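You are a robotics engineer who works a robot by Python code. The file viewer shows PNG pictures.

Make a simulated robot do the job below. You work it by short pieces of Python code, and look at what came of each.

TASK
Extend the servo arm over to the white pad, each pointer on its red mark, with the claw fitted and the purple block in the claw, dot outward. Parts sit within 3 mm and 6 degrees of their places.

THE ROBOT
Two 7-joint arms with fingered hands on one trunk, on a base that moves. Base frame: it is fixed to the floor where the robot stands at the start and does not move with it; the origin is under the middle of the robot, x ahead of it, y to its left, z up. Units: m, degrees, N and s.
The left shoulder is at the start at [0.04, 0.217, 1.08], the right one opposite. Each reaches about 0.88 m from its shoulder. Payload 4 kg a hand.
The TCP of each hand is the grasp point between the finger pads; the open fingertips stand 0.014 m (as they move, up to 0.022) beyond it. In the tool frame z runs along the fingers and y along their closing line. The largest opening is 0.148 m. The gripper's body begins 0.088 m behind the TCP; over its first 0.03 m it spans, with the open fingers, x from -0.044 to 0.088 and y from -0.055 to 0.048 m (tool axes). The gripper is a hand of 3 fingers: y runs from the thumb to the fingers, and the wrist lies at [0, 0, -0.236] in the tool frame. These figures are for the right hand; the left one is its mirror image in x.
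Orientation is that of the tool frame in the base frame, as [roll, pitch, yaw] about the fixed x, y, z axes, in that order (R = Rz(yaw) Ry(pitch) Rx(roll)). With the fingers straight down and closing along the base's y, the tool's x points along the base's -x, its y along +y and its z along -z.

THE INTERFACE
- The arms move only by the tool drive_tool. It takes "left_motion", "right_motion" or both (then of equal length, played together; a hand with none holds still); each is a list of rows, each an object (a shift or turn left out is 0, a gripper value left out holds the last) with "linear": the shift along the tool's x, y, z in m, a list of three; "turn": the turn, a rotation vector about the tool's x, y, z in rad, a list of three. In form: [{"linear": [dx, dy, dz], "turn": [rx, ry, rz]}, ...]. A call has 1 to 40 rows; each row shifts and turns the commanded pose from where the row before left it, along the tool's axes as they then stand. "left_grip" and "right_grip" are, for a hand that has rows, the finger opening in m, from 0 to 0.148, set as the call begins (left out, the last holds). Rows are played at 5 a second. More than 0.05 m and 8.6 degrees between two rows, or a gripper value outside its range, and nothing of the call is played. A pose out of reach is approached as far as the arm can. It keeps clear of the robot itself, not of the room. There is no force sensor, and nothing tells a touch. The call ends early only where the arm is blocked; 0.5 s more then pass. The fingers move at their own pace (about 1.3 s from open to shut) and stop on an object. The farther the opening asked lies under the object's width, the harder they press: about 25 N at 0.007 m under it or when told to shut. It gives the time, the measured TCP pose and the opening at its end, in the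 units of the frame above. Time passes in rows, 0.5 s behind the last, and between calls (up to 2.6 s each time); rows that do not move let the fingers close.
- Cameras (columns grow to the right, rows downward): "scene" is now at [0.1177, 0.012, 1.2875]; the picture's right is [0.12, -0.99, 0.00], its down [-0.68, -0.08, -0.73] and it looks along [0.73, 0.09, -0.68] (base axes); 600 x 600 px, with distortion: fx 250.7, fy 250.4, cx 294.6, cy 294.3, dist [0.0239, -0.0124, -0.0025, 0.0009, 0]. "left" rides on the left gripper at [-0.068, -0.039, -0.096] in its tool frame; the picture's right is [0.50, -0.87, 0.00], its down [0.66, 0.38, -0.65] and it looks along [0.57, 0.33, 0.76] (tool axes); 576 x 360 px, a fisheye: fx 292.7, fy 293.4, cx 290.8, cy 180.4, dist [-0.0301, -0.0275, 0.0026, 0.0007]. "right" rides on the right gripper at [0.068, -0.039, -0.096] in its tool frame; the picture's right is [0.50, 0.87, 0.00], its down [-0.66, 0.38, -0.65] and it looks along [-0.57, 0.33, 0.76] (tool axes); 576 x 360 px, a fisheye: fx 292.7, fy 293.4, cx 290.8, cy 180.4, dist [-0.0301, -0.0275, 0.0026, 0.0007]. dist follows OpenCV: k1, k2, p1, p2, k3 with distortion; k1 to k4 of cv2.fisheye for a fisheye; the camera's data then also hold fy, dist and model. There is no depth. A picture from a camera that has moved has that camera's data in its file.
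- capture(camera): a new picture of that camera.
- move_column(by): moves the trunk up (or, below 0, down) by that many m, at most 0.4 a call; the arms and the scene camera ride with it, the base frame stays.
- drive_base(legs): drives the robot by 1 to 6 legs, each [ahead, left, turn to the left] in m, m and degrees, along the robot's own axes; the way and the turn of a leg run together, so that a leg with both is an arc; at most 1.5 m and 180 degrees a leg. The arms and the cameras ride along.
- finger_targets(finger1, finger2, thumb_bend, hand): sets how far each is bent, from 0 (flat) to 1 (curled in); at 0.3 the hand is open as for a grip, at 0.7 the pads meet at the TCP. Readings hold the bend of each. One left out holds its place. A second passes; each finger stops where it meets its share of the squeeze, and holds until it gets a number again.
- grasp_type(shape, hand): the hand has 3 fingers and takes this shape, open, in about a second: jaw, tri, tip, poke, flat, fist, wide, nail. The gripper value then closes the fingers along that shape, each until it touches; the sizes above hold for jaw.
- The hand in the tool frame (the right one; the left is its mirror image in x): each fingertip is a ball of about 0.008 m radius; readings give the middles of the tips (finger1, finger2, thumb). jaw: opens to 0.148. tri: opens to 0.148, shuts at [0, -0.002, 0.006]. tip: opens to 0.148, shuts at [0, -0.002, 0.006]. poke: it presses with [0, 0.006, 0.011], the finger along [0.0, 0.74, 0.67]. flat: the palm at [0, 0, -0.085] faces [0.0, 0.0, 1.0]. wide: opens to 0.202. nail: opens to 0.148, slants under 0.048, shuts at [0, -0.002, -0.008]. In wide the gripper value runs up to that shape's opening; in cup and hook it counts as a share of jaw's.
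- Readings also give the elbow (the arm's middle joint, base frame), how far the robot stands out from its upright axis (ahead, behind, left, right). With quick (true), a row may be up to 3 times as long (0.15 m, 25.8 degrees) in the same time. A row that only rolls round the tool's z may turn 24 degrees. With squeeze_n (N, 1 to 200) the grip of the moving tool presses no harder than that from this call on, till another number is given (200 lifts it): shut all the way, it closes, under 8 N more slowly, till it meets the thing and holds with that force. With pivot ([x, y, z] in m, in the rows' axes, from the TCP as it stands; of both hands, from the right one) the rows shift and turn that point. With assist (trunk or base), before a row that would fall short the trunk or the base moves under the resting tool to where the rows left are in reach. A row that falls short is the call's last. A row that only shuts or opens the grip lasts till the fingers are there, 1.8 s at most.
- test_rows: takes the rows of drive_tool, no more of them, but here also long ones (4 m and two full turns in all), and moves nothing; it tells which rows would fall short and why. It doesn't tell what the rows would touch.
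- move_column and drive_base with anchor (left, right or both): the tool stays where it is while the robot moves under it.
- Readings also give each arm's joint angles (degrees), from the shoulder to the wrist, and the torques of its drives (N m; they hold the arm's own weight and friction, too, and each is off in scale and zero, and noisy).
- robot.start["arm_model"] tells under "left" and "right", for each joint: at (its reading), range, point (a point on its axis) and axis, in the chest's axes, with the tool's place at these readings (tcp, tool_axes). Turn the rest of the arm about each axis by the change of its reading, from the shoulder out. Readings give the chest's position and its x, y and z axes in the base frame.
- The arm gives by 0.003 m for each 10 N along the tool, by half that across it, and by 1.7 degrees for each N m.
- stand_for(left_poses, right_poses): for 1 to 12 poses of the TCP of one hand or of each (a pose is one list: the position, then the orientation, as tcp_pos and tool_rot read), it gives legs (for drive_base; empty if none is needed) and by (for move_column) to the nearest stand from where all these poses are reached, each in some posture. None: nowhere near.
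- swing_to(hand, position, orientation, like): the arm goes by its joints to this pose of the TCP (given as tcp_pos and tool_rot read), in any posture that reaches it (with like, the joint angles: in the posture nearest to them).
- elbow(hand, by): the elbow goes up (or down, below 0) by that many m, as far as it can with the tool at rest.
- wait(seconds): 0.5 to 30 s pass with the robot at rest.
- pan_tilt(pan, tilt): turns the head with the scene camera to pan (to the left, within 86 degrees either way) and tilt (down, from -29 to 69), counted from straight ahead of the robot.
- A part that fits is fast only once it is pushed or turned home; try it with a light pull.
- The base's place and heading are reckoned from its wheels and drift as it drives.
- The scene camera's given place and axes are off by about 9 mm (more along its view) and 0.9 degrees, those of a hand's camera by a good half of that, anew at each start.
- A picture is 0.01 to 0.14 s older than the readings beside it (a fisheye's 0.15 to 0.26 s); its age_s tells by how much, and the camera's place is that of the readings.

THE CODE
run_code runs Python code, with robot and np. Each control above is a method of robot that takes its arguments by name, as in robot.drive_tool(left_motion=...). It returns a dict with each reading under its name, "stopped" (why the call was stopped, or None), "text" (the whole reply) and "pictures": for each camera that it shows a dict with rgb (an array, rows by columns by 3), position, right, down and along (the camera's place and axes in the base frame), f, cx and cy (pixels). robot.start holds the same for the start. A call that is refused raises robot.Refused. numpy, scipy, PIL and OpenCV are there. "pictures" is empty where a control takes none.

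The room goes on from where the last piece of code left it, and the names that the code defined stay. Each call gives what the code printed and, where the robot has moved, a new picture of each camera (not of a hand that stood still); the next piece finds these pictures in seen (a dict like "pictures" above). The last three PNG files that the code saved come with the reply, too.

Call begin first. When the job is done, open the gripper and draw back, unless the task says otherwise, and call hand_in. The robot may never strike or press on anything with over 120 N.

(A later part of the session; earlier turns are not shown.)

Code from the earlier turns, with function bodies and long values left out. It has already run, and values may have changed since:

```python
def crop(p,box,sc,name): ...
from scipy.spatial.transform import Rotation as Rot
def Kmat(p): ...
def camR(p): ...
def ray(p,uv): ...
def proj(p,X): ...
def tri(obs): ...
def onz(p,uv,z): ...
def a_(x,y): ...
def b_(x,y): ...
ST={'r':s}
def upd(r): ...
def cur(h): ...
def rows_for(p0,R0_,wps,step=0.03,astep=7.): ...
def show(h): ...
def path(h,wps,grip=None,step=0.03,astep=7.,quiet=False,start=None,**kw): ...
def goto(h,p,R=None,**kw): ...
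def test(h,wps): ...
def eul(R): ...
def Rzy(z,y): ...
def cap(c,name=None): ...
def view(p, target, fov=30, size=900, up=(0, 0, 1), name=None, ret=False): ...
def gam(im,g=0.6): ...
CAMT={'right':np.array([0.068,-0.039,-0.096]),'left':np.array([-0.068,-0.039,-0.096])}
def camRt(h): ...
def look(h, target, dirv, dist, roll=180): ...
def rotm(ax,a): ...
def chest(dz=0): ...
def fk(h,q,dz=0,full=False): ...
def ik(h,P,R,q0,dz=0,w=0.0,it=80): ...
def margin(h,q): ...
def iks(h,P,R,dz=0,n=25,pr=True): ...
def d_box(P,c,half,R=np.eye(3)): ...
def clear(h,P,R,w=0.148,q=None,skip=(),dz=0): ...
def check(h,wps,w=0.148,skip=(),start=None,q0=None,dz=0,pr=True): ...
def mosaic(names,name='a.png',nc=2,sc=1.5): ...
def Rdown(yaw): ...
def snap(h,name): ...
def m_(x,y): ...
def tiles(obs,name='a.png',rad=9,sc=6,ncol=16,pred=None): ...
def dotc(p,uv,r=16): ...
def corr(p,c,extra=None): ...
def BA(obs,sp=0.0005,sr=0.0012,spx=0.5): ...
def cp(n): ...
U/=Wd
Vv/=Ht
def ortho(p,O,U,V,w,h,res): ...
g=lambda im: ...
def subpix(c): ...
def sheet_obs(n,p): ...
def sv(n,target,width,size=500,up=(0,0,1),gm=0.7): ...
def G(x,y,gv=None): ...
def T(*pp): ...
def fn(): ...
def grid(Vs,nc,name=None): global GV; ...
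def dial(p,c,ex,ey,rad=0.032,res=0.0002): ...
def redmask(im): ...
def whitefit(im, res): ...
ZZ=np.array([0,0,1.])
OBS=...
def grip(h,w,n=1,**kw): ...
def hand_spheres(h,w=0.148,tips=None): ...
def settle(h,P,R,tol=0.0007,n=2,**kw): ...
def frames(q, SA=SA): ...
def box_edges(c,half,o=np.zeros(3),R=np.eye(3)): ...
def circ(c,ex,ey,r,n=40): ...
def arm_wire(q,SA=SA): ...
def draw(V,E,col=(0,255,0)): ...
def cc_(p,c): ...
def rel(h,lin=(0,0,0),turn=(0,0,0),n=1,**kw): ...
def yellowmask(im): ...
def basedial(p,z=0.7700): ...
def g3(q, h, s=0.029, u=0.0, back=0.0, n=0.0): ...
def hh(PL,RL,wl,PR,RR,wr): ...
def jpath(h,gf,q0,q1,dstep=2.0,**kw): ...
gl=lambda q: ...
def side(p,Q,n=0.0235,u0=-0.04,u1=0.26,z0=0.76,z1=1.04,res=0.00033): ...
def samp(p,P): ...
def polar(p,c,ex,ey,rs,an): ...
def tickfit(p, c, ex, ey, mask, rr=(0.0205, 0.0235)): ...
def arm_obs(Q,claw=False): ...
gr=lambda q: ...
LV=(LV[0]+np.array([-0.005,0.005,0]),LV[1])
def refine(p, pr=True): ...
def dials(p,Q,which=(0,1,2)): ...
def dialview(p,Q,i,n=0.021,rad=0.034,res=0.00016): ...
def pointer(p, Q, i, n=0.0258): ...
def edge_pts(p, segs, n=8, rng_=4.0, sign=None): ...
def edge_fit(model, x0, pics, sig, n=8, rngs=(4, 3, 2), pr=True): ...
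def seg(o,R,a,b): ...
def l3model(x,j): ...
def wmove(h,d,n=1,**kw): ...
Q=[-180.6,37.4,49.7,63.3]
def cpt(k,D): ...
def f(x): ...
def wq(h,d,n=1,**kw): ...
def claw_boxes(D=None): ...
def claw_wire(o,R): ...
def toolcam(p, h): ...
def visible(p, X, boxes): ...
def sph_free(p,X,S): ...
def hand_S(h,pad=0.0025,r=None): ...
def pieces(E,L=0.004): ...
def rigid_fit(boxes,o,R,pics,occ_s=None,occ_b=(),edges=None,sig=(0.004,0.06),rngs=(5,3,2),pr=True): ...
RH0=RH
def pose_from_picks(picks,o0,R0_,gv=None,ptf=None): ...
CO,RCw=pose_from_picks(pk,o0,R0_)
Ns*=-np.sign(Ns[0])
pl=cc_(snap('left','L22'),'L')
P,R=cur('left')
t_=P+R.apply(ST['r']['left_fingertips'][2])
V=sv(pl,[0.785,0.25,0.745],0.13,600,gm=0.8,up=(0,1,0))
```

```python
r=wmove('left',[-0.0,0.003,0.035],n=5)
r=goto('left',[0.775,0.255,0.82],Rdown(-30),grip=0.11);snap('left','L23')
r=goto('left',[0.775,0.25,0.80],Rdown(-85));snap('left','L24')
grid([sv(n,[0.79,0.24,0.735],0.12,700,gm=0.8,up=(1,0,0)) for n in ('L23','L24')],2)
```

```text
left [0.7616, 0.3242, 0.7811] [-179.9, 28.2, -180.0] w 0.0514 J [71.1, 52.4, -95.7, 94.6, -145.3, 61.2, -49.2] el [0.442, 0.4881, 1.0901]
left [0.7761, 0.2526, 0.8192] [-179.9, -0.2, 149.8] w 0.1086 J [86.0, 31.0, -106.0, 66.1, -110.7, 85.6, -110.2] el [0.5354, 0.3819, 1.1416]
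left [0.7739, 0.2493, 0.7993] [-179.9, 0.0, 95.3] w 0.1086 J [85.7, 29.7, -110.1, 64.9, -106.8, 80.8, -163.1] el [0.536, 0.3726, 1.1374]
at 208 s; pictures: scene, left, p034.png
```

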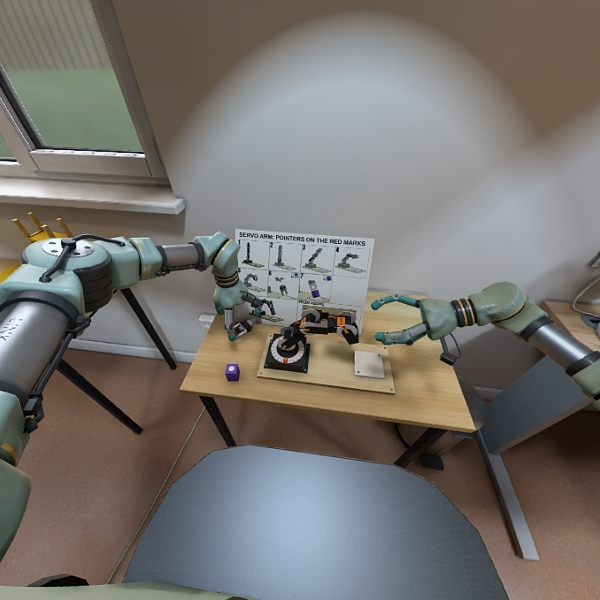

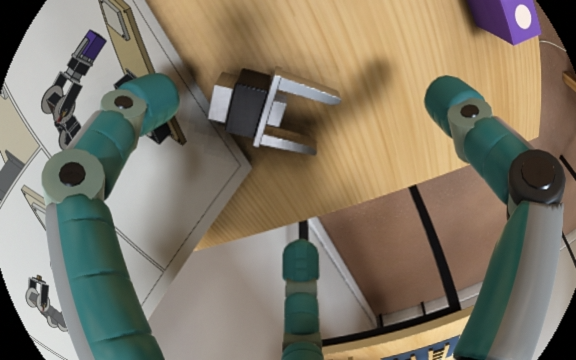

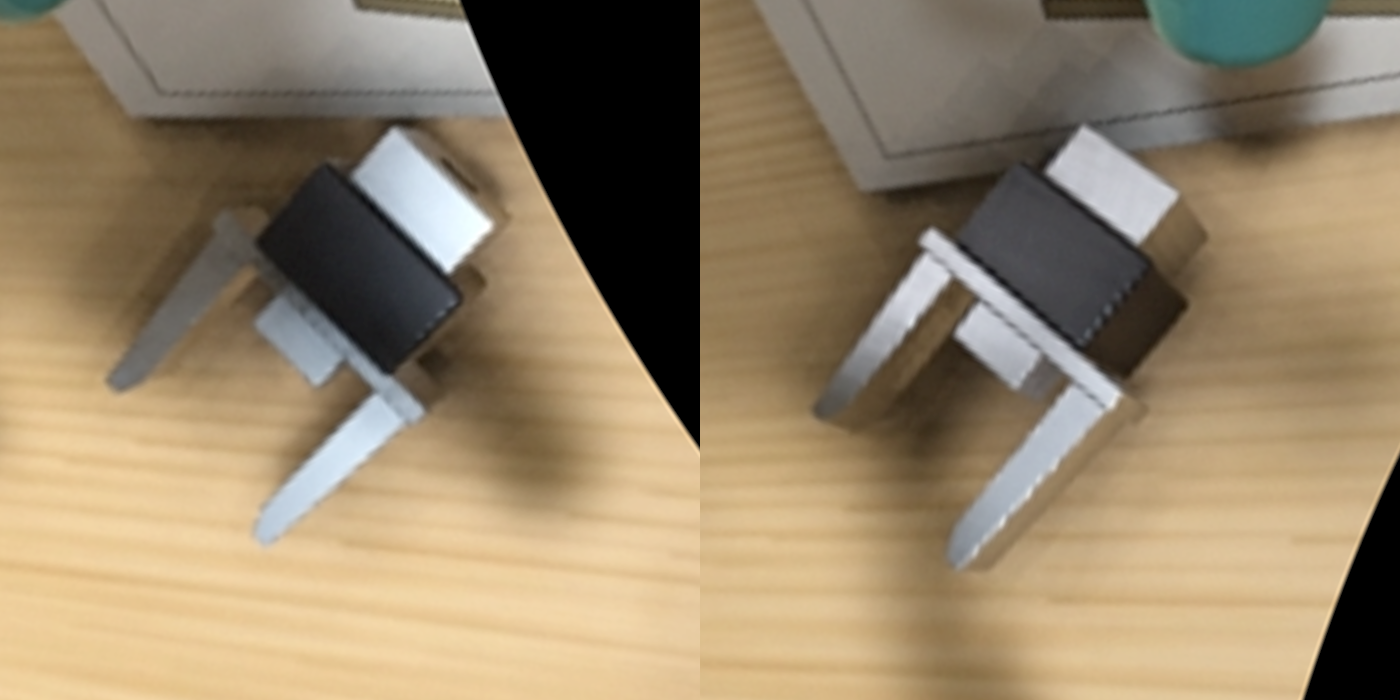

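```python
pk={'bF+':[(257,243),(957,243)],'bB+':[(328,163),(1023,162)],'bB-':[(462,299),(1150,262)],'bF-':[(390,372),(1083,346)],'sB+':[(394,125),(1084,124)],'sB-':[(495,226),(1179,196)],'st+':[(254,322),(955,336)],'st-':[(319,387),(1018,389)],'pF+':[(213,226),(919,240)],'pF-':[(412,423),(1110,409)],'j+':[(107,381),(812,408)],'j-':[(267,547),(962,570)]}
z0=np.array([-0.75,0.66,0]);z0/=np.linalg.norm(z0)
CO,RCw=pose_from_picks(pk,np.array([0.81,0.22,0.733]),np.stack([ZZ,np.cross(z0,ZZ),z0],1));print(CO,RCw,np.degrees(np.arctan2(RCw[1,2],RCw[0,2])))
zc=RCw[:,2].copy();zc[2]=0;zc/=np.linalg.norm(zc);RC=Rzy([0,0,-1],-zc);print(eul(RC))
gp=CO+zc*0.032;gp[2]=0.739
for k in (0,120,240):
    Rk=RC*Rot.from_euler('z',k,degrees=True);print(k,clear('left',gp,Rk,0.05,skip=('table',)));iks('left',gp,Rk,n=8)
```

```text
med px 1.6520200397596057
[0.8195 0.2228 0.7315] [[-0.0148  0.6807 -0.7324]
 [-0.0197  0.7321  0.6809]
 [ 0.9997  0.0245  0.0025]] 137.08748338243038
[180.0, 0.0, 47.08748338243037]
0 ('sheet', -0.012)
  q [  74.   21.  -97.   44. -115.   83.  137.] margin 35 elbow [0.55 0.32 1.07]
  q [  53.   -3.   19.   44.   22. -117.  -14.] margin 20 elbow [0.52 0.2  0.98]
  q [ 68. -16.  81.  44. -46. -92. -44.] margin 7 elbow [0.55 0.14 1.05]
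120 ('sheet', -0.012)
  q [  75.   21. -102.   44. -110.   80.   18.] margin 42 elbow [0.55 0.32 1.08]
  q [  60.   18.  -55.   44.   86. -103. -112.] margin 41 elbow [0.53 0.31 1.01]
  q [ 67. -16.  78.  44.  81.  94. -39.] margin 7 elbow [0.54 0.14 1.04]
240 ('sheet', -0.012)
  q [ 63.  20. -64.  44.  92. -99. 128.] margin 42 elbow [0.53 0.31 1.03]
  q [  75.   21. -102.   44. -110.   80. -102.] margin 42 elbow [0.55 0.32 1.08]
  q [  58.  -11.   44.   44.   -6. -109.   92.] margin 12 elbow [0.53 0.17 1.  ]
at 208 s; pictures: none, as the robot has not moved
```

```python
bc=CO+RCw[:,2]*0.022;ztop=0.7452
Rp=Rot.from_euler('y',-10,degrees=True)*Rdown(-30);print(Rp.apply([0,0,1]))
Rp=Rdown(-30);Pp=np.array([bc[0]-0.002,bc[1],ztop+0.014])
print(clear('left',Pp,Rp,0.0,skip=('table',)))
r=goto('left',Pp+[-0.005,0,0.04],Rp,grip=0.004,squeeze_n=8);r=grip('left',0.004,n=4)
r=goto('left',Pp+[0,0,0.008],Rp,step=0.01)
pl=cc_(snap('left','L25'),'L')
V=draw(sv(pl,bc,0.12,600,gm=0.8),claw_wire(CO,RCw));grid([V],1)
```

```text
[ 0.1736  0.     -0.9848]
('sheet', 0.002)
left [0.7971, 0.2381, 0.8003] [179.6, 0.2, 149.7] w 0.0536 J [83.8, 25.6, -106.3, 57.0, -108.8, 83.5, -113.0] el [0.5489, 0.3486, 1.1281]
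left w 0.0048 [0.69, 0.69, 0.68] [[-0.0089, 0.0054, 0.0061], [0.0083, 0.005, 0.0061], [0.0002, -0.011, 0.0062]]
left [0.8022, 0.2356, 0.7667] [-179.7, 0.3, 150.1] w 0.004 J [79.7, 22.5, -105.6, 49.2, -107.4, 81.0, -116.2] el [0.5481, 0.3279, 1.1012]
at 214 s; pictures: scene, left, p035.png
```

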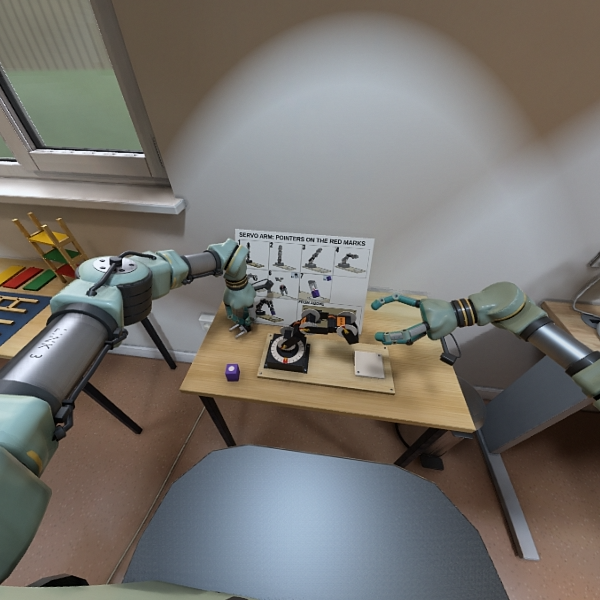

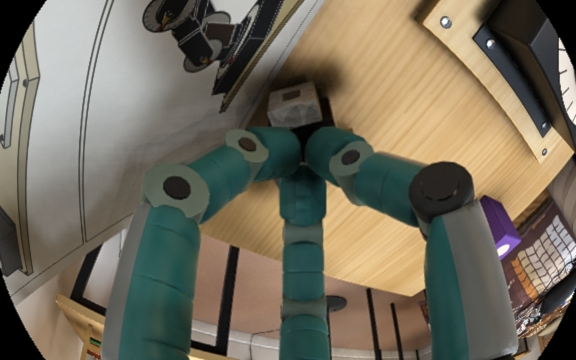

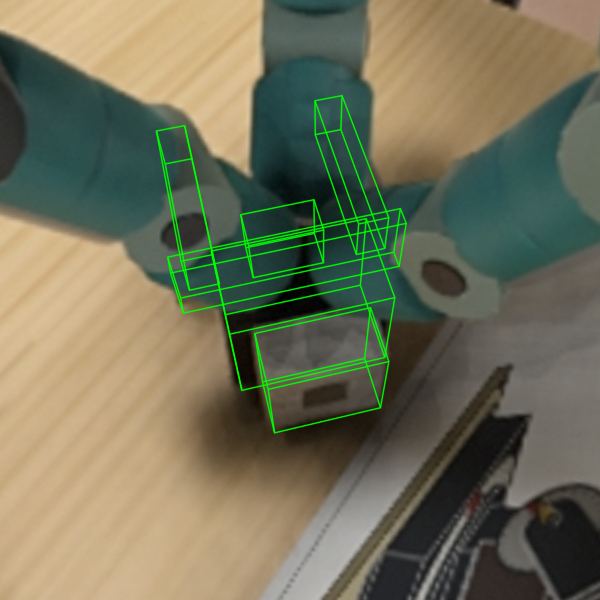

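```python
r=wmove('left',[-0.001,0.001,-0.011],n=4);print(r['left_fingertips'])
r=wmove('left',[-0.025,0.003,0],n=8)
p=cap('left');im1=p['rgb']
r=wmove('left',[-0.042,0.007,0],n=12)
im2=cap('left')['rgb'];grid([im1,im2],2)
```

```text
left [0.8025, 0.2369, 0.7601] [-179.6, 0.3, 150.1] w 0.0044 J [78.8, 21.9, -105.4, 47.4, -107.0, 80.6, -117.2] el [0.5507, 0.327, 1.0974]
[[-0.0085, 0.0051, 0.0049], [0.008, 0.0052, 0.0039], [0.0003, -0.0091, 0.0055]]
left [0.7801, 0.2406, 0.7606] [179.9, 0.9, 150.1] w 0.0045 J [79.6, 27.1, -106.0, 59.2, -109.9, 78.5, -109.2] el [0.5424, 0.3597, 1.1024]
left [0.7351, 0.2487, 0.756] [-180.0, 0.2, 150.0] w 0.0042 J [80.3, 34.2, -107.4, 74.7, -113.9, 77.2, -99.5] el [0.5213, 0.4001, 1.11]
at 221 s; pictures: scene, left, p036.png
```

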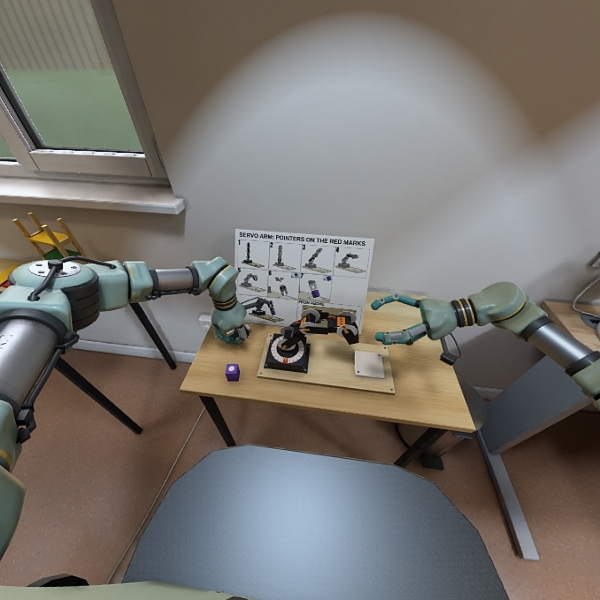

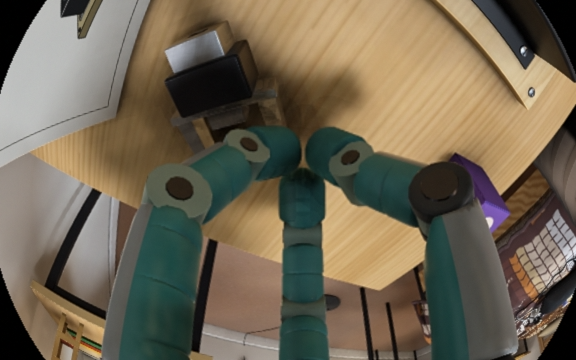

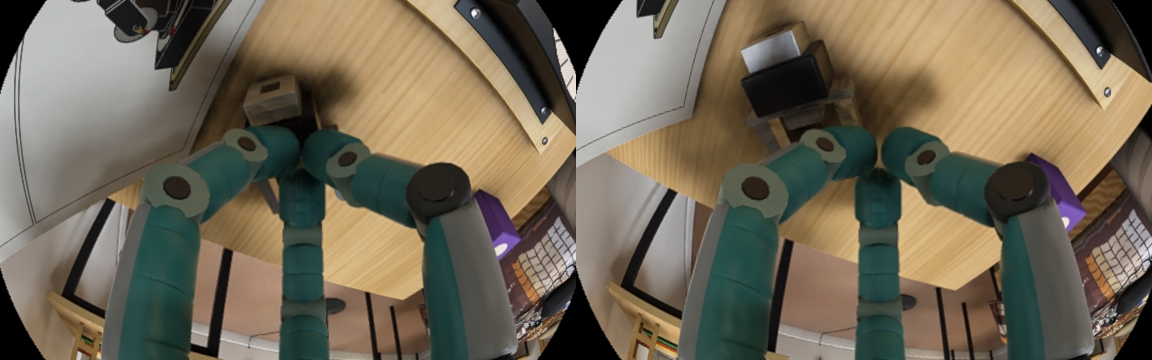

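```python
r=wmove('left',[0,0,0.04],n=4)
r=goto('left',[0.765,0.26,0.80],Rdown(-30),grip=0.10);snap('left','L26')
o,Rc,Wd_=CO+np.array([-0.025,0.003,0]),RCw,None
r=goto('left',[0.755,0.255,0.80],Rdown(-85));snap('left','L27')
grid([sv(n,[0.77,0.245,0.735],0.12,700,gm=0.8,up=(1,0,0)) for n in ('L26','L27')],2)
```

```text
left [0.7347, 0.2495, 0.7954] [-180.0, 0.3, 150.0] w 0.0042 J [84.7, 35.8, -107.6, 78.4, -113.4, 80.9, -99.7] el [0.5229, 0.4036, 1.1364]
left [0.766, 0.2592, 0.8005] [-179.7, 0.0, 150.2] w 0.0973 J [84.8, 32.6, -107.3, 68.1, -110.0, 82.2, -108.0] el [0.5327, 0.3897, 1.134]
left [0.7539, 0.2542, 0.8006] [-179.8, -0.1, 95.0] w 0.0984 J [87.3, 32.8, -112.2, 71.9, -107.0, 79.1, -159.1] el [0.5318, 0.3913, 1.1468]
at 226 s; pictures: scene, left, p037.png
```

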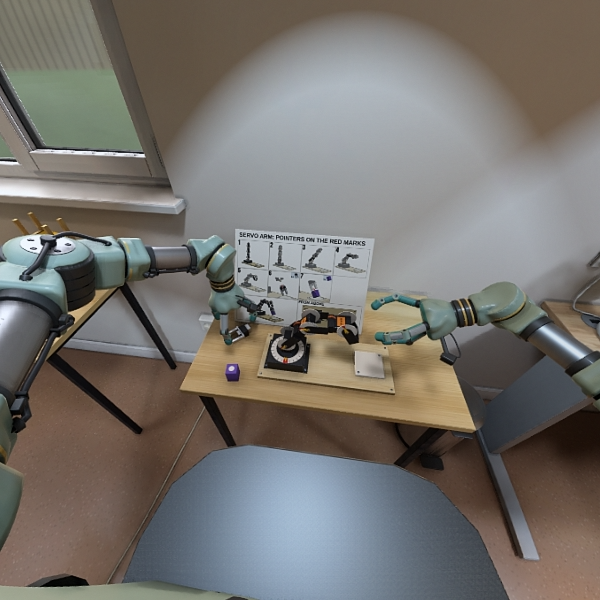

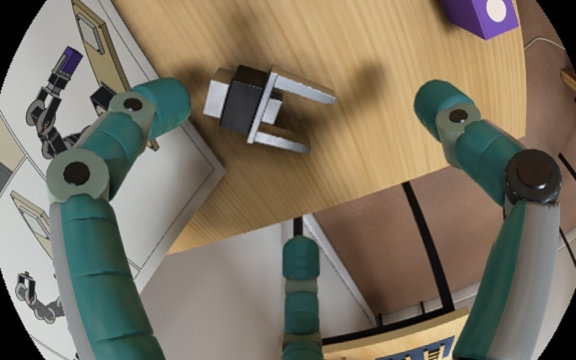

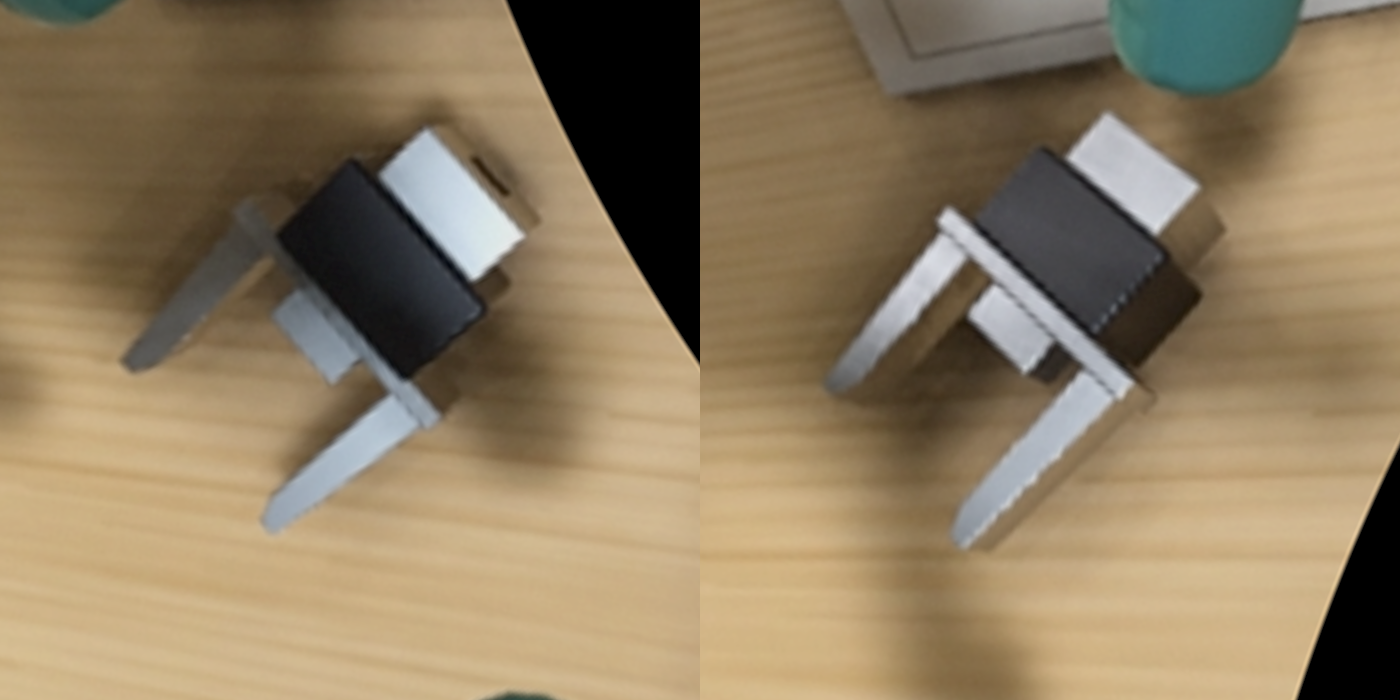

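```python
pk={'bF+':[(278,236),(971,224)],'bB+':[(354,158),(1042,146)],'bB-':[(488,311),(1168,256)],'bF-':[(406,379),(1097,335)],'sB+':[(430,126),(1109,112)],'sB-':[(526,235),(1201,188)],'st+':[(272,315),(968,315)],'st-':[(330,384),(1029,373)],'pF+':[(234,211),(937,217)],'pF-':[(428,429),(1120,399)],'j+':[(121,360),(825,381)],'j-':[(272,533),(963,548)]}
CO,RCw=pose_from_picks(pk,CO+[-0.02,0,0],RCw);print(CO,RCw,np.degrees(np.arctan2(RCw[1,2],RCw[0,2])))
OBS['sheet']=(np.array([0.8282,0.0753,0.7238])+Vv*0.15-Ns*0.004,np.array([0.004,0.2095,0.152]),np.stack([-Ns,-U,Vv],1))
zc=RCw[:,2].copy();zc[2]=0;zc/=np.linalg.norm(zc);RC=Rzy([0,0,-1],-zc)
gp=CO+zc*0.032;gp[2]=0.739
o3,R3=frames(Q)[3];RI=Rzy(-R3[:,0],-R3[:,2]);PI=o3+R3[:,2]*(0.049+0.032)+R3[:,0]*0.006
for k in (0,120,240):
    Rk=Rot.from_euler('z',k,degrees=True);print(k,clear('left',gp,RC*Rk,0.05,skip=('table',)),'insert',clear('left',PI+R3[:,2]*0.015,RI*Rk,0.033,skip=('l3',)),'cam',(RI*Rk).apply(CAMT['left']));iks('left',PI,RI*Rk,n=8)
```

```text
med px 1.80454533270796
[0.7997 0.2223 0.734 ] [[-0.0064  0.7231 -0.6907]
 [-0.0065  0.6906  0.7232]
 [ 1.      0.0091  0.0003]] 133.6827024229244
0 ('sheet', 0.014) insert ('pad', 0.016) cam [-0.0968 -0.0774 -0.0003]
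  q [ 24.  -4. -71.  80.  88.  83. -86.] margin 19 elbow [0.36 0.16 0.85]
  q [ 14.  -9. -57.  80. -61. -67. 132.] margin 14 elbow [0.32 0.14 0.83]
  q [  61.  -10. -127.   80.   30. -132. -159.] margin 13 elbow [0.51 0.13 0.99]
120 ('sheet', 0.014) insert ('table', -0.004) cam [-0.0956  0.0405 -0.0677]
  q [ 21.  -5. -67.  80. -49. -79.  18.] margin 18 elbow [0.35 0.16 0.84]
240 ('sheet', 0.014) insert ('pad', 0.016) cam [-0.0956  0.0399  0.068 ]
  q [ 23.  -4. -71.  80.  88.  82.  34.] margin 19 elbow [0.36 0.16 0.84]
  q [  21.   -5.  -67.   80.  -49.  -79. -102.] margin 18 elbow [0.35 0.16 0.84]
at 226 s; pictures: none, as the robot has not moved
```

```python
print(eul(RC));yaw=eul(RC)[2]+180
wp=[([0.73,0.26,0.83],Rdown(0)),([0.72,0.26,0.83],Rdown(110)),([0.74,0.255,0.82],Rdown(yaw)),(gp+[0,0,0.04],RC)]
check('left',wp,w=0.054)
r=path('left',wp,grip=0.054,step=0.03,astep=8)
pl=cc_(snap('left','L28'),'L')
o,Rc,Wd_=rigid_fit(claw_boxes(),CO,RCw,[pl],hand_S('left'),sig=(0.002,0.02),rngs=(3,2,2));print(o-CO,np.degrees(Rot.from_matrix(Rc@RCw.T).as_rotvec()))
grid([draw(sv(pl,CO+zc*0.03,0.11,700,gm=0.8),Wd_[0])],1)
```

```text
[180.0, 0.0, 43.682702422924386]
0 [0.73 0.26 0.83] clear ('table', 0.066) ikerr 0.0000 q [  86.   38. -104.   81. -116.   87.  -73.] m 43
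1 [0.72 0.26 0.83] clear ('block', 0.067) ikerr 0.0000 q [  86.   40. -103.   84. -117.   88.   39.] m 44
2 [0.74  0.255 0.82 ] clear ('block', 0.065) ikerr 0.0000 q [  80.   37.  -94.   77. -123.   93.  147.] m 25
3 [0.778 0.245 0.779] clear ('sheet', 0.033) ikerr 0.0000 q [  77.   28.  -95.   60. -120.   88.  140.] m 32
left [0.7778, 0.246, 0.7779] [-179.8, -0.2, 43.7] w 0.0537 J [65.8, 27.8, -70.8, 61.1, -144.9, 103.8, 131.6] el [0.5191, 0.362, 1.0477]
edge fit [ 0.0003 -0.0002  0.0001 -0.0008  0.0028  0.0015] n [174] med px 0.53
[-0.0018  0.0005  0.001 ] [-0.6632  0.1161  0.2591]
at 236 s; pictures: scene, left, p038.png
```

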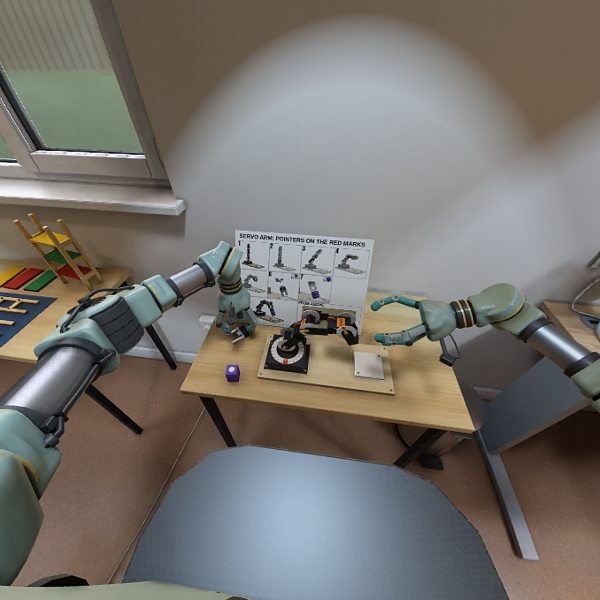

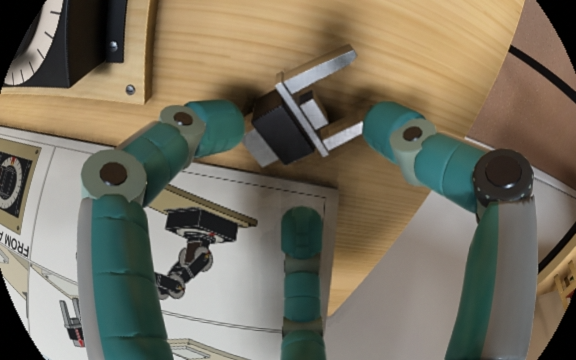

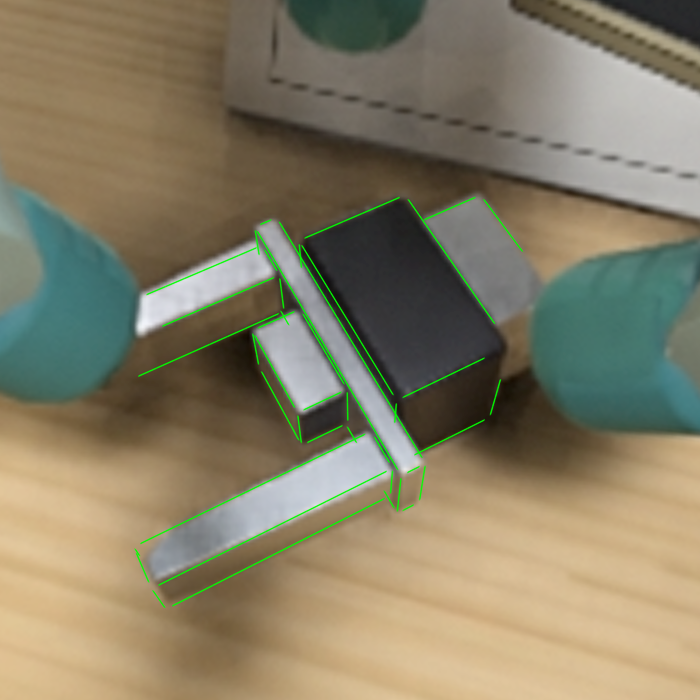

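```python
gp=(o+CO)/2+zc*0.032;gp[2]=0.7385
r=goto('left',gp,RC,step=0.008)
r=grip('left',0.0,n=10,squeeze_n=10);show('left')
def inhand(h,boxes,OH,RH,p=None,rngs=(5,3,2),pr=False):
    p=p or cc_(cap(h),h[0].upper());P,R=cur(h);Rm=R.as_matrix()
    o,Rc,W=rigid_fit(boxes,P+Rm@OH,Rm@RH,[p],hand_S(h,0.004),rngs=rngs,pr=pr)
    return Rm.T@(o-P),Rm.T@Rc,p,W[0],o,Rc
def rep(OH,RH,ref): print('  in hand',(OH*1e3).round(1),np.degrees(Rot.from_matrix(RH@ref.T).as_rotvec()).round(1),ST['r']['left_fingertips'],ST['r']['left_width'])
OH,RH=np.array([0,0.032,0.005]),RH0.copy();Vs=[]
OH,RH,p,W,o,Rc=inhand('left',claw_boxes(),OH,RH);rep(OH,RH,RH0);Vs.append(draw(sv(p,o+Rc[:,2]*0.03,0.1,500),W))
r=wmove('left',[0,0,0.008],n=4)
for i in range(3):
    upd(robot.wait(seconds=[0.5,3,5][i]));OH,RH,p,W,o,Rc=inhand('left',claw_boxes(),OH,RH);rep(OH,RH,RH0);Vs.append(draw(sv(p,o+Rc[:,2]*0.03,0.1,500),W))
grid(Vs,4)
```

```text
left [0.7763, 0.2435, 0.7389] [179.9, 0.2, 43.7] w 0.0537 J [62.4, 25.7, -69.7, 56.3, -144.8, 98.7, 131.2] el [0.5186, 0.3475, 1.0272]
left w 0.0281 [0.62, 0.61, 0.64] [[-0.0205, 0.01, 0.007], [0.0217, 0.0121, 0.0067], [-0.0001, -0.0166, 0.0056]]
left [0.7767, 0.2433, 0.7386] [179.8, 0.2, 43.7] w 0.0281 J [62.3, 25.7, -69.7, 56.2, -144.8, 98.6, 131.2] el [0.5186, 0.3475, 1.0272]
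  in hand [ 1.2 31.8  3.7] [0.6 0.7 0.3] [[-0.0205, 0.01, 0.007], [0.0217, 0.0121, 0.0067], [-0.0001, -0.0166, 0.0056]] 0.0281
left [0.7768, 0.2454, 0.7472] [179.8, 0.2, 43.7] w 0.028 J [63.1, 26.2, -69.9, 57.3, -144.7, 99.6, 131.2] el [0.5204, 0.35, 1.0354]
  in hand [ 2.4 32.3  4.5] [ 0.9  0.6 -0.2] [[-0.0205, 0.01, 0.007], [0.0217, 0.0121, 0.0067], [-0.0001, -0.0166, 0.0056]] 0.028
  in hand [ 2.2 32.6  4.5] [ 0.7  1.7 -0.2] [[-0.0195, 0.0125, 0.0061], [0.0212, 0.0129, 0.0063], [-0.0001, -0.0166, 0.0056]] 0.0266
  in hand [ 2.1 32.5  4.4] [ 0.5  1.5 -0.1] [[-0.0195, 0.0125, 0.0061], [0.0212, 0.0129, 0.0063], [-0.0001, -0.0166, 0.0056]] 0.0266
at 250 s; pictures: scene, left, p039.png
```

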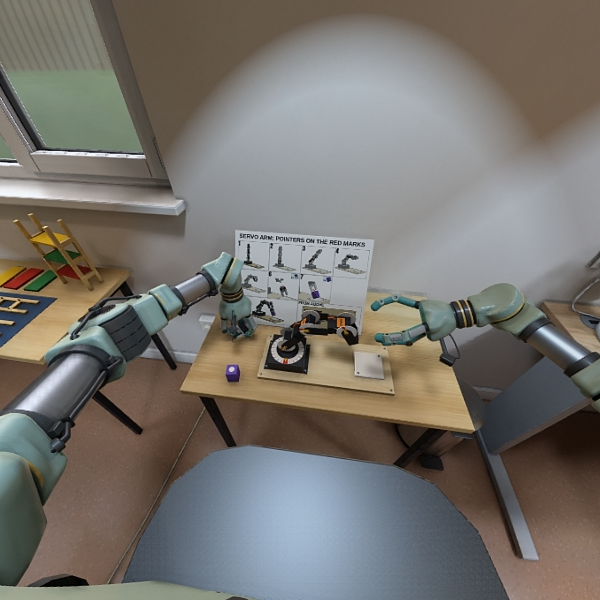

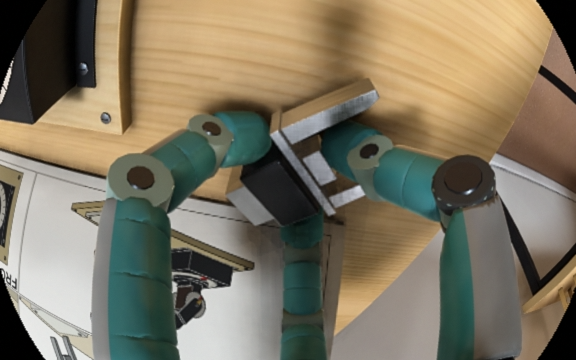

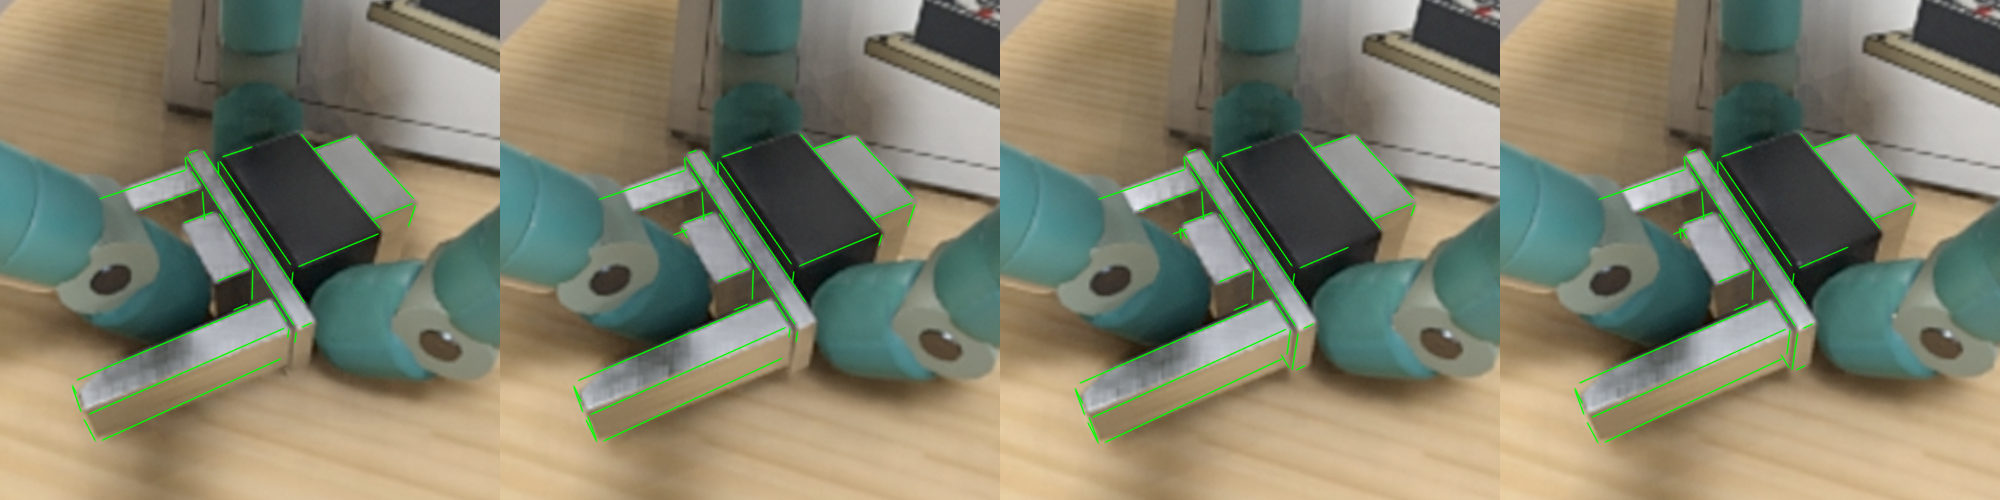

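```python
r=wmove('left',[-0.04,0.005,0.004],n=6);r=wmove('left',[0,0,0.015],n=1);r=wmove('left',[0,0,-0.012],n=1);r=wmove('left',[0,0,0.02],n=2)
OH,RH,p,W,o,Rc=inhand('left',claw_boxes(),OH,RH);rep(OH,RH,RH0)
def tool_for(o,R,OH,RH):
    Rm=R@RH.T;return o-Rm@OH,Rot.from_matrix(Rm)
o3,R3=frames(Q)[3];a3=R3[:,2]
PI,RI=tool_for(o3+a3*0.049,R3,OH,RH)
mid=Rzy([0.7,-0.2,-0.68],RI.apply([0,1,0]));print(mid.as_matrix())
wp=[([0.72,0.26,0.86],RC),([0.70,0.24,0.90],Rdown(130)),([0.66,0.20,0.90],Rzy([0.6,-0.2,-0.75],[0.0,1,0])),([0.655,0.12,0.89],Rzy([0.95,-0.2,-0.2],[0.0,0.7,0.7])),([0.645,-0.02,0.87],RI),(PI+a3*0.022+[-0.06,0,0],RI),(PI+a3*0.022,RI)]
check('left',wp,w=0.03,skip=('l3',))
for w_ in wp[2:5]:print(w_[0]);iks('left',*w_,n=12)
```

```text
left [0.7361, 0.2505, 0.7524] [179.8, 0.1, 43.7] w 0.0274 J [60.3, 33.2, -70.1, 72.8, -146.1, 102.4, 138.0] el [0.4954, 0.392, 1.0247]
left [0.7372, 0.2522, 0.7676] [179.8, 0.1, 43.7] w 0.0274 J [61.8, 34.0, -70.4, 74.5, -145.8, 104.3, 138.1] el [0.4952, 0.3972, 1.0355]
left [0.7374, 0.2506, 0.7544] [179.8, 0.2, 43.7] w 0.0274 J [60.6, 33.3, -70.2, 73.0, -146.0, 102.8, 138.0] el [0.4935, 0.3918, 1.027]
left [0.7374, 0.2512, 0.7755] [179.8, 0.2, 43.7] w 0.0274 J [62.6, 34.3, -70.6, 75.2, -145.6, 105.3, 138.0] el [0.4983, 0.3985, 1.0398]
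  in hand [ 1.9 33.1  3.5] [ 0.9  2.  -0.5] [[-0.0195, 0.0125, 0.0061], [0.0212, 0.0129, 0.0063], [-0.0001, -0.0166, 0.0056]] 0.0274
[[-0.2193  0.6769  0.7027]
 [ 0.8515  0.4844 -0.2008]
 [-0.4762  0.5543 -0.6826]]
0 [0.72 0.26 0.86] clear ('table', 0.06) ikerr 0.0000 q [  81.   41.  -90.   85. -127.  100.  147.] m 25
1 [0.7  0.24 0.9 ] clear ('sarm', 0.101) ikerr 0.0000 q [  94.   41. -105.   92. -115.   93.   63.] m 42
2 [0.66 0.2  0.9 ] clear ('sarm', 0.079) ikerr 0.0160 q [  77.   58.  -96.  133. -163.   75.  -27.] m 1
3 [0.655 0.12  0.89 ] clear ('l1', 0.032) ikerr 0.2440 q [ 107.  -22. -146.  142. -163.  122.   39.] m 1
4 [ 0.645 -0.02   0.87 ] clear ('l2', 0.018) ikerr 0.2460 q [  93.  -22. -146.  110. -163.  138.  -11.] m 1
5 [ 0.646 -0.114  0.807] clear ('l2', 0.024) ikerr 0.3226 q [  77.  -22. -146.   85. -163.  138.  -28.] m 1
6 [ 0.706 -0.114  0.807] clear ('pad', 0.008) ikerr 0.3124 q [  77.  -22. -146.   77. -163.  126.  -27.] m 1
[0.66, 0.2, 0.9]
  q [  22.   26.  -13.  133.   77. -128.  166.] margin 6 elbow [0.36 0.37 0.88]
[0.655, 0.12, 0.89]
  q [ -3.  18. -27. 132.  -2. -56.  91.] margin 12 elbow [0.22 0.32 0.83]
  q [ 31.  43. -76. 132. 121.  84. -78.] margin 12 elbow [0.37 0.44 0.93]
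  q [  76.   33. -134.  132.    9. -119. -155.] margin 12 elbow [0.51 0.39 1.08]
[0.645, -0.02, 0.87]
  q [ 12.   9. -65. 107.  87.  78. -98.] margin 32 elbow [0.3  0.24 0.82]
  q [ -1.   0. -48. 107. -62. -56. 113.] margin 23 elbow [0.23 0.19 0.81]
  q [  57.    6. -121.  107.   26. -153. -159.] margin 11 elbow [0.51 0.23 0.97]
at 254 s; pictures: scene, left
```

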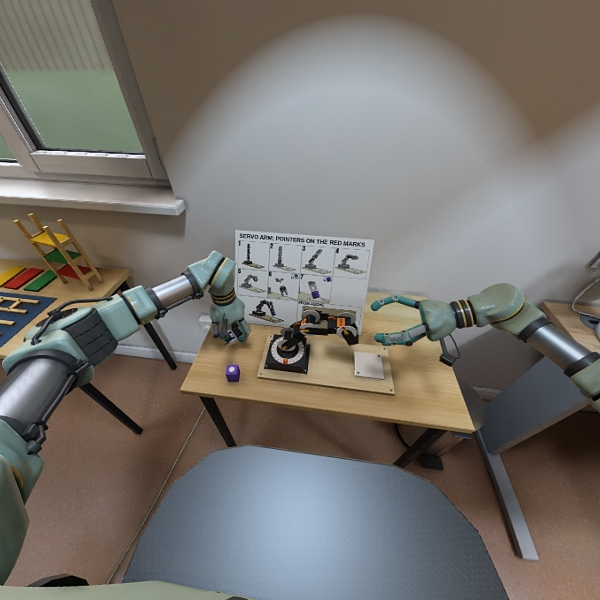

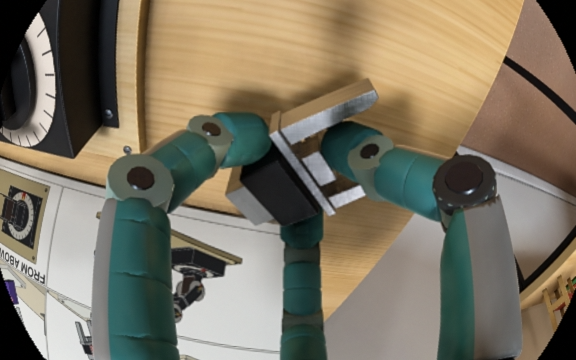

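```python
wp=[([0.72,0.26,0.84],RC),([0.68,0.25,0.86],Rdown(110)),([0.66,0.22,0.88],Rzy([0.3,-0.6,-0.6],[-0.7,0,-0.3])),([0.645,0.16,0.88],LV[1]),([0.64,0.06,0.87],Rzy([0.85,-0.5,-0.05],[0.2,0.35,0.9])),([0.64,-0.03,0.85],RI),(PI+a3*0.018+[-0.06,0,0],RI),(PI+a3*0.018,RI)]
check('left',wp,w=0.03,skip=('l3',));test('left',wp)
print(robot.stand_for(left_poses=[list(map(float,PI))+eul(RI)])['text'])
```

```text
0 [0.72 0.26 0.84] clear ('table', 0.06) ikerr 0.0000 q [  78.   41.  -88.   84. -129.  100.  147.] m 25
1 [0.68 0.25 0.86] clear ('block', 0.078) ikerr 0.0000 q [  90.   44. -105.   96. -118.   89.   46.] m 42
2 [0.66 0.22 0.88] clear ('block', 0.084) ikerr 0.0000 q [ 59.  67. -77. 109. -90.  42.   7.] m 35
3 [0.645 0.16  0.88 ] clear ('sarm', 0.055) ikerr 0.0000 q [ 28.  62. -60. 109. -14.  17.  90.] m 35
4 [0.64 0.06 0.87] clear ('l1', 0.019) ikerr 0.0000 q [  1.  29. -38. 122. -17. -26.  76.] m 22
5 [ 0.64 -0.03  0.85] clear ('l1', 0.021) ikerr 0.0000 q [-10. -10. -35. 103. -81. -36. 111.] m 13
6 [ 0.646 -0.112  0.811] clear ('table', 0.028) ikerr 0.0000 q [  5.  -9. -56.  82. -74. -64. 135.] m 14
7 [ 0.706 -0.112  0.811] clear ('pad', 0.011) ikerr 0.0000 q [ 15. -10. -57.  73. -68. -64. 139.] m 13
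left hand would fall short: row 6, 7 (row 6: the arm would meet the robot's body; short by 0.067 m and 21.0 degrees; the last pose is in reach with the trunk moved by -0.2 m; with assist the robot looks for a place from which the rows are in reach)
left fingertips at the last pose, as now bent (base frame): [[0.711, -0.124, 0.83], [0.713, -0.087, 0.81], [0.711, -0.12, 0.795]]
legs: []
by: -0.2
at 254 s; pictures: scene
```

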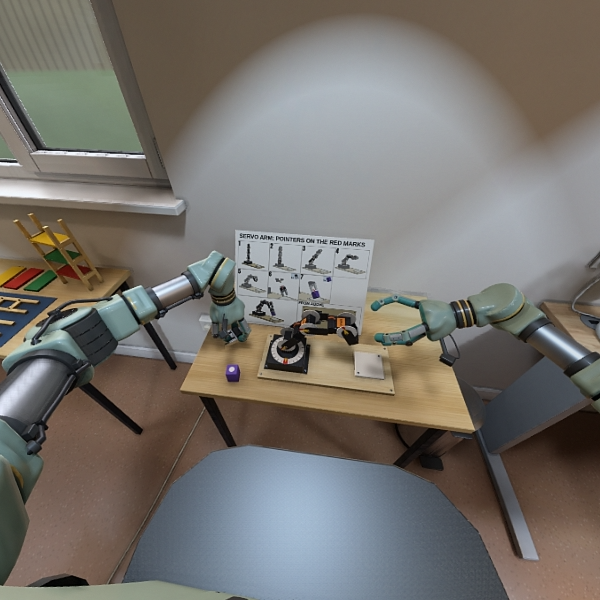

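```python
r=goto('right',[0.69,-0.25,0.95],None)
r=path('left',wp[:2],step=0.02,astep=7)
OH,RH,p,W,o,Rc=inhand('left',claw_boxes(),OH,RH);rep(OH,RH,RH0)
r=upd(robot.move_column(by=-0.2,anchor='both'));show('left');show('right');print(r['chest position'],r['trunk travel left (down, up)'])
OH,RH,p,W,o,Rc=inhand('left',claw_boxes(),OH,RH);rep(OH,RH,RH0)
check('left',wp[2:],w=0.03,skip=('l3',));test('left',wp[2:])
```

```text
right [0.6902, -0.2502, 0.9485] [115.8, 0.2, 179.7] w 0.0874 J [56.6, 55.8, -57.0, 76.0, -72.1, 90.6, 69.5] el [0.4098, -0.5064, 1.0674]
left [0.6793, 0.2503, 0.8586] [179.9, 0.2, -69.9] w 0.0274 J [80.7, 44.9, -90.6, 97.8, -129.0, 101.0, 42.2] el [0.4827, 0.4527, 1.1345]
  in hand [ 0.3 31.8  3.8] [ 4.9 -0.   0.8] [[-0.0195, 0.0125, 0.0061], [0.0212, 0.0129, 0.0063], [-0.0001, -0.0166, 0.0056]] 0.0274
left [0.6796, 0.2492, 0.8595] [179.9, 0.2, -69.8] w 0.0271 J [105.4, 43.9, -91.4, 95.5, -120.0, 121.5, 30.7] el [0.4841, 0.4492, 1.0557]
right [0.6905, -0.2486, 0.951] [115.8, 0.2, 179.8] w 0.0874 J [78.9, 57.0, -55.5, 78.7, -74.7, 102.9, 86.2] el [0.4309, -0.5117, 0.9522]
[0.1749, -0.0017, 0.978] [-0.148, 0.358]
  in hand [-0.8 31.5  3.3] [1.4 0.6 0.7] [[-0.0195, 0.0125, 0.0061], [0.0212, 0.0129, 0.0063], [-0.0001, -0.0166, 0.0056]] 0.0271
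0 [0.66 0.22 0.88] clear ('block', 0.084) ikerr 0.0000 q [ 86.  69. -74. 113. -87.  66.  15.] m 31
1 [0.645 0.16  0.88 ] clear ('sarm', 0.055) ikerr 0.0000 q [  88.   75. -100.  127.  -12.    5.  122.] m 17
2 [0.64 0.06 0.87] clear ('l1', 0.019) ikerr 0.0464 q [ 45.  43. -63. 143.  13. -78. 110.] m 1
3 [ 0.64 -0.03  0.85] clear ('l1', 0.021) ikerr 0.0366 q [ 23.  -2. -61. 130. -24. -99. 100.] m 14
4 [ 0.646 -0.112  0.811] clear ('table', 0.028) ikerr 0.0000 q [ 21. -10. -65. 112. -36. -92. 107.] m 13
5 [ 0.706 -0.112  0.811] clear ('pad', 0.011) ikerr 0.0000 q [ 28. -10. -61. 104. -31. -87. 109.] m 13
left hand would fall short: row 3, 4, 5, 6 (row 3: joint 4 at its end (1 is at the shoulder); short by 0.04 m and 11.0 degrees; another posture of the arm reaches the last pose; with assist the robot looks for a place from which the rows are in reach)
left fingertips at the last pose, as now bent (base frame): [[0.709, -0.123, 0.831], [0.711, -0.086, 0.811], [0.71, -0.12, 0.796]]
at 265 s; pictures: scene, right, left
```

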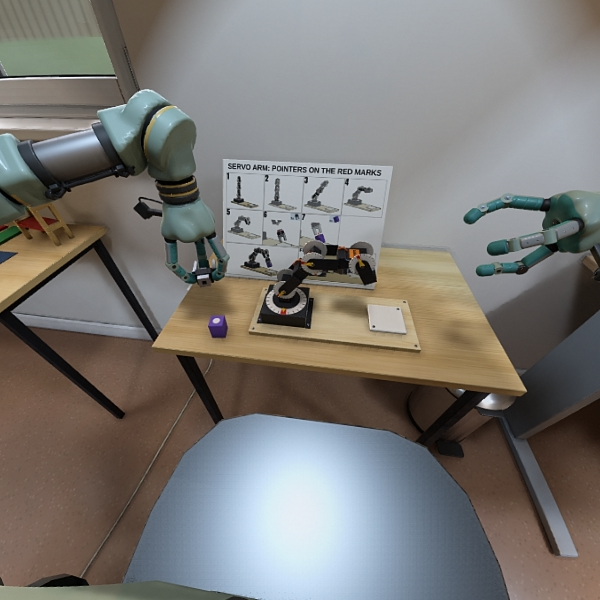

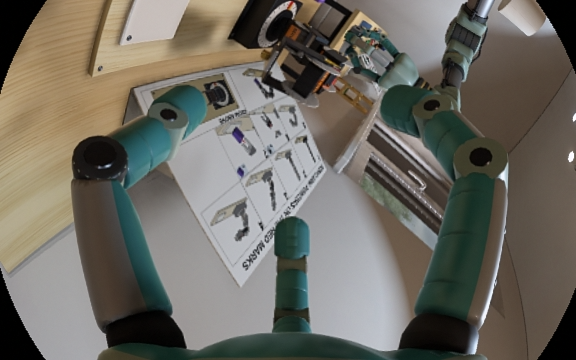

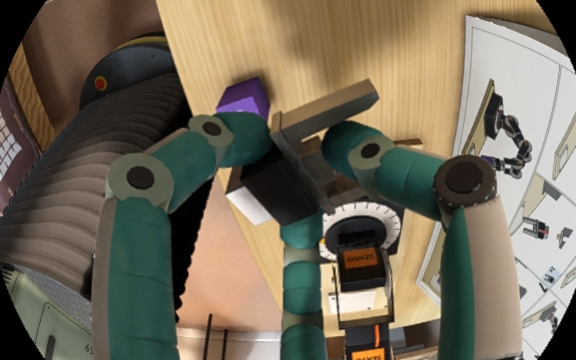

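```python
def chest(dz=0):
    r=ST['r'];d=np.array(dz,float) if np.ndim(dz) else np.array([0,0,dz]);return np.array(r['chest position'])+d,np.array(r['chest axes']).T
OH,RH=np.array([0.0005,0.032,0.0037]),RH0.copy();PI,RI=tool_for(o3+a3*0.049,R3,OH,RH)
wq_=[([0.66,0.22,0.88],Rzy([0.3,-0.6,-0.6],[-0.7,0,-0.3])),([0.645,0.16,0.87],LV[1]),([0.64,0.04,0.85],Rzy([0.6,-0.8,-0.1],[0.35,0.2,0.9])),([0.645,-0.09,0.83],Rzy([0.8,-0.6,-0.05],[0.25,0.3,0.9])),(PI+a3*0.018+[-0.05,0,0],RI),(PI+a3*0.018,RI)]
for d in ([0,0,0],[-0.05,0,0],[-0.05,-0.05,0]):
    print(d);q0=ik('left',*cur('left'),ST['r']['left_joint angles'],d)[0];q=check('left',wq_,w=0.03,skip=('l3',),dz=d,q0=q0);print('elbow',fk('left',q,d,True)[2][3]-chest(d)[0])
test('left',wq_)
```

```text
[0, 0, 0]
0 [0.66 0.22 0.88] clear ('block', 0.084) ikerr 0.0000 q [ 86.  69. -74. 113. -87.  66.  15.] m 31
1 [0.645 0.16  0.87 ] clear ('block', 0.052) ikerr 0.0000 q [ 83.  74. -97. 127. -11.   5. 120.] m 17
2 [0.64 0.04 0.85] clear ('l1', 0.013) ikerr 0.0000 q [ 55.  54. -71. 136.  14. -32.  95.] m 8
3 [ 0.645 -0.09   0.83 ] clear ('l1', 0.014) ikerr 0.0000 q [ 34.  15. -60. 132.   7. -73.  88.] m 12
4 [ 0.656 -0.11   0.811] clear ('board', 0.026) ikerr 0.0000 q [ 20. -12. -63. 111. -35. -92. 106.] m 11
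5 [ 0.706 -0.11   0.811] clear ('pad', 0.014) ikerr 0.0000 q [ 27. -11. -60. 105. -30. -90. 109.] m 12
elbow [ 0.2107  0.121  -0.3062]
[-0.05, 0, 0]
0 [0.66 0.22 0.88] clear ('block', 0.084) ikerr 0.0000 q [ 87.  63. -75. 102. -87.  69.   9.] m 42
1 [0.645 0.16  0.87 ] clear ('block', 0.052) ikerr 0.0000 q [ 83.  69. -95. 117. -14.  10. 122.] m 27
2 [0.64 0.04 0.85] clear ('l1', 0.013) ikerr 0.0000 q [ 61.  51. -75. 126.  14. -24.  93.] m 18
3 [ 0.645 -0.09   0.83 ] clear ('l1', 0.014) ikerr 0.0000 q [ 39.  16. -59. 124.   8. -64.  88.] m 20
4 [ 0.656 -0.11   0.811] clear ('board', 0.026) ikerr 0.0000 q [ 27. -11. -59. 105. -31. -89. 108.] m 12
5 [ 0.706 -0.11   0.811] clear ('pad', 0.014) ikerr 0.0000 q [ 34. -10. -58.  97. -27. -86. 112.] m 13
elbow [ 0.2447  0.1261 -0.2857]
[-0.05, -0.05, 0]
0 [0.66 0.22 0.88] clear ('block', 0.084) ikerr 0.0000 q [ 87.  67. -75.  97. -83.  73.  -2.] m 47
1 [0.645 0.16  0.87 ] clear ('block', 0.052) ikerr 0.0000 q [ 74.  73. -83. 112. -24.  22. 124.] m 32
2 [0.64 0.04 0.85] clear ('l1', 0.013) ikerr 0.0000 q [ 63.  59. -78. 124.   7. -13.  97.] m 20
3 [ 0.645 -0.09   0.83 ] clear ('l1', 0.014) ikerr 0.0000 q [ 40.  25. -58. 128.  10. -61.  90.] m 16
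4 [ 0.656 -0.11   0.811] clear ('board', 0.026) ikerr 0.0000 q [ 24.  -6. -55. 113. -29. -86. 102.] m 17
5 [ 0.706 -0.11   0.811] clear ('pad', 0.014) ikerr 0.0000 q [ 30.  -5. -53. 105. -26. -83. 106.] m 18
elbow [ 0.2324  0.1606 -0.3027]
every row is in reach
left fingertips at the last pose, as now bent (base frame): [[0.71, -0.122, 0.832], [0.71, -0.085, 0.812], [0.709, -0.119, 0.797]]
at 265 s; pictures: scene
```

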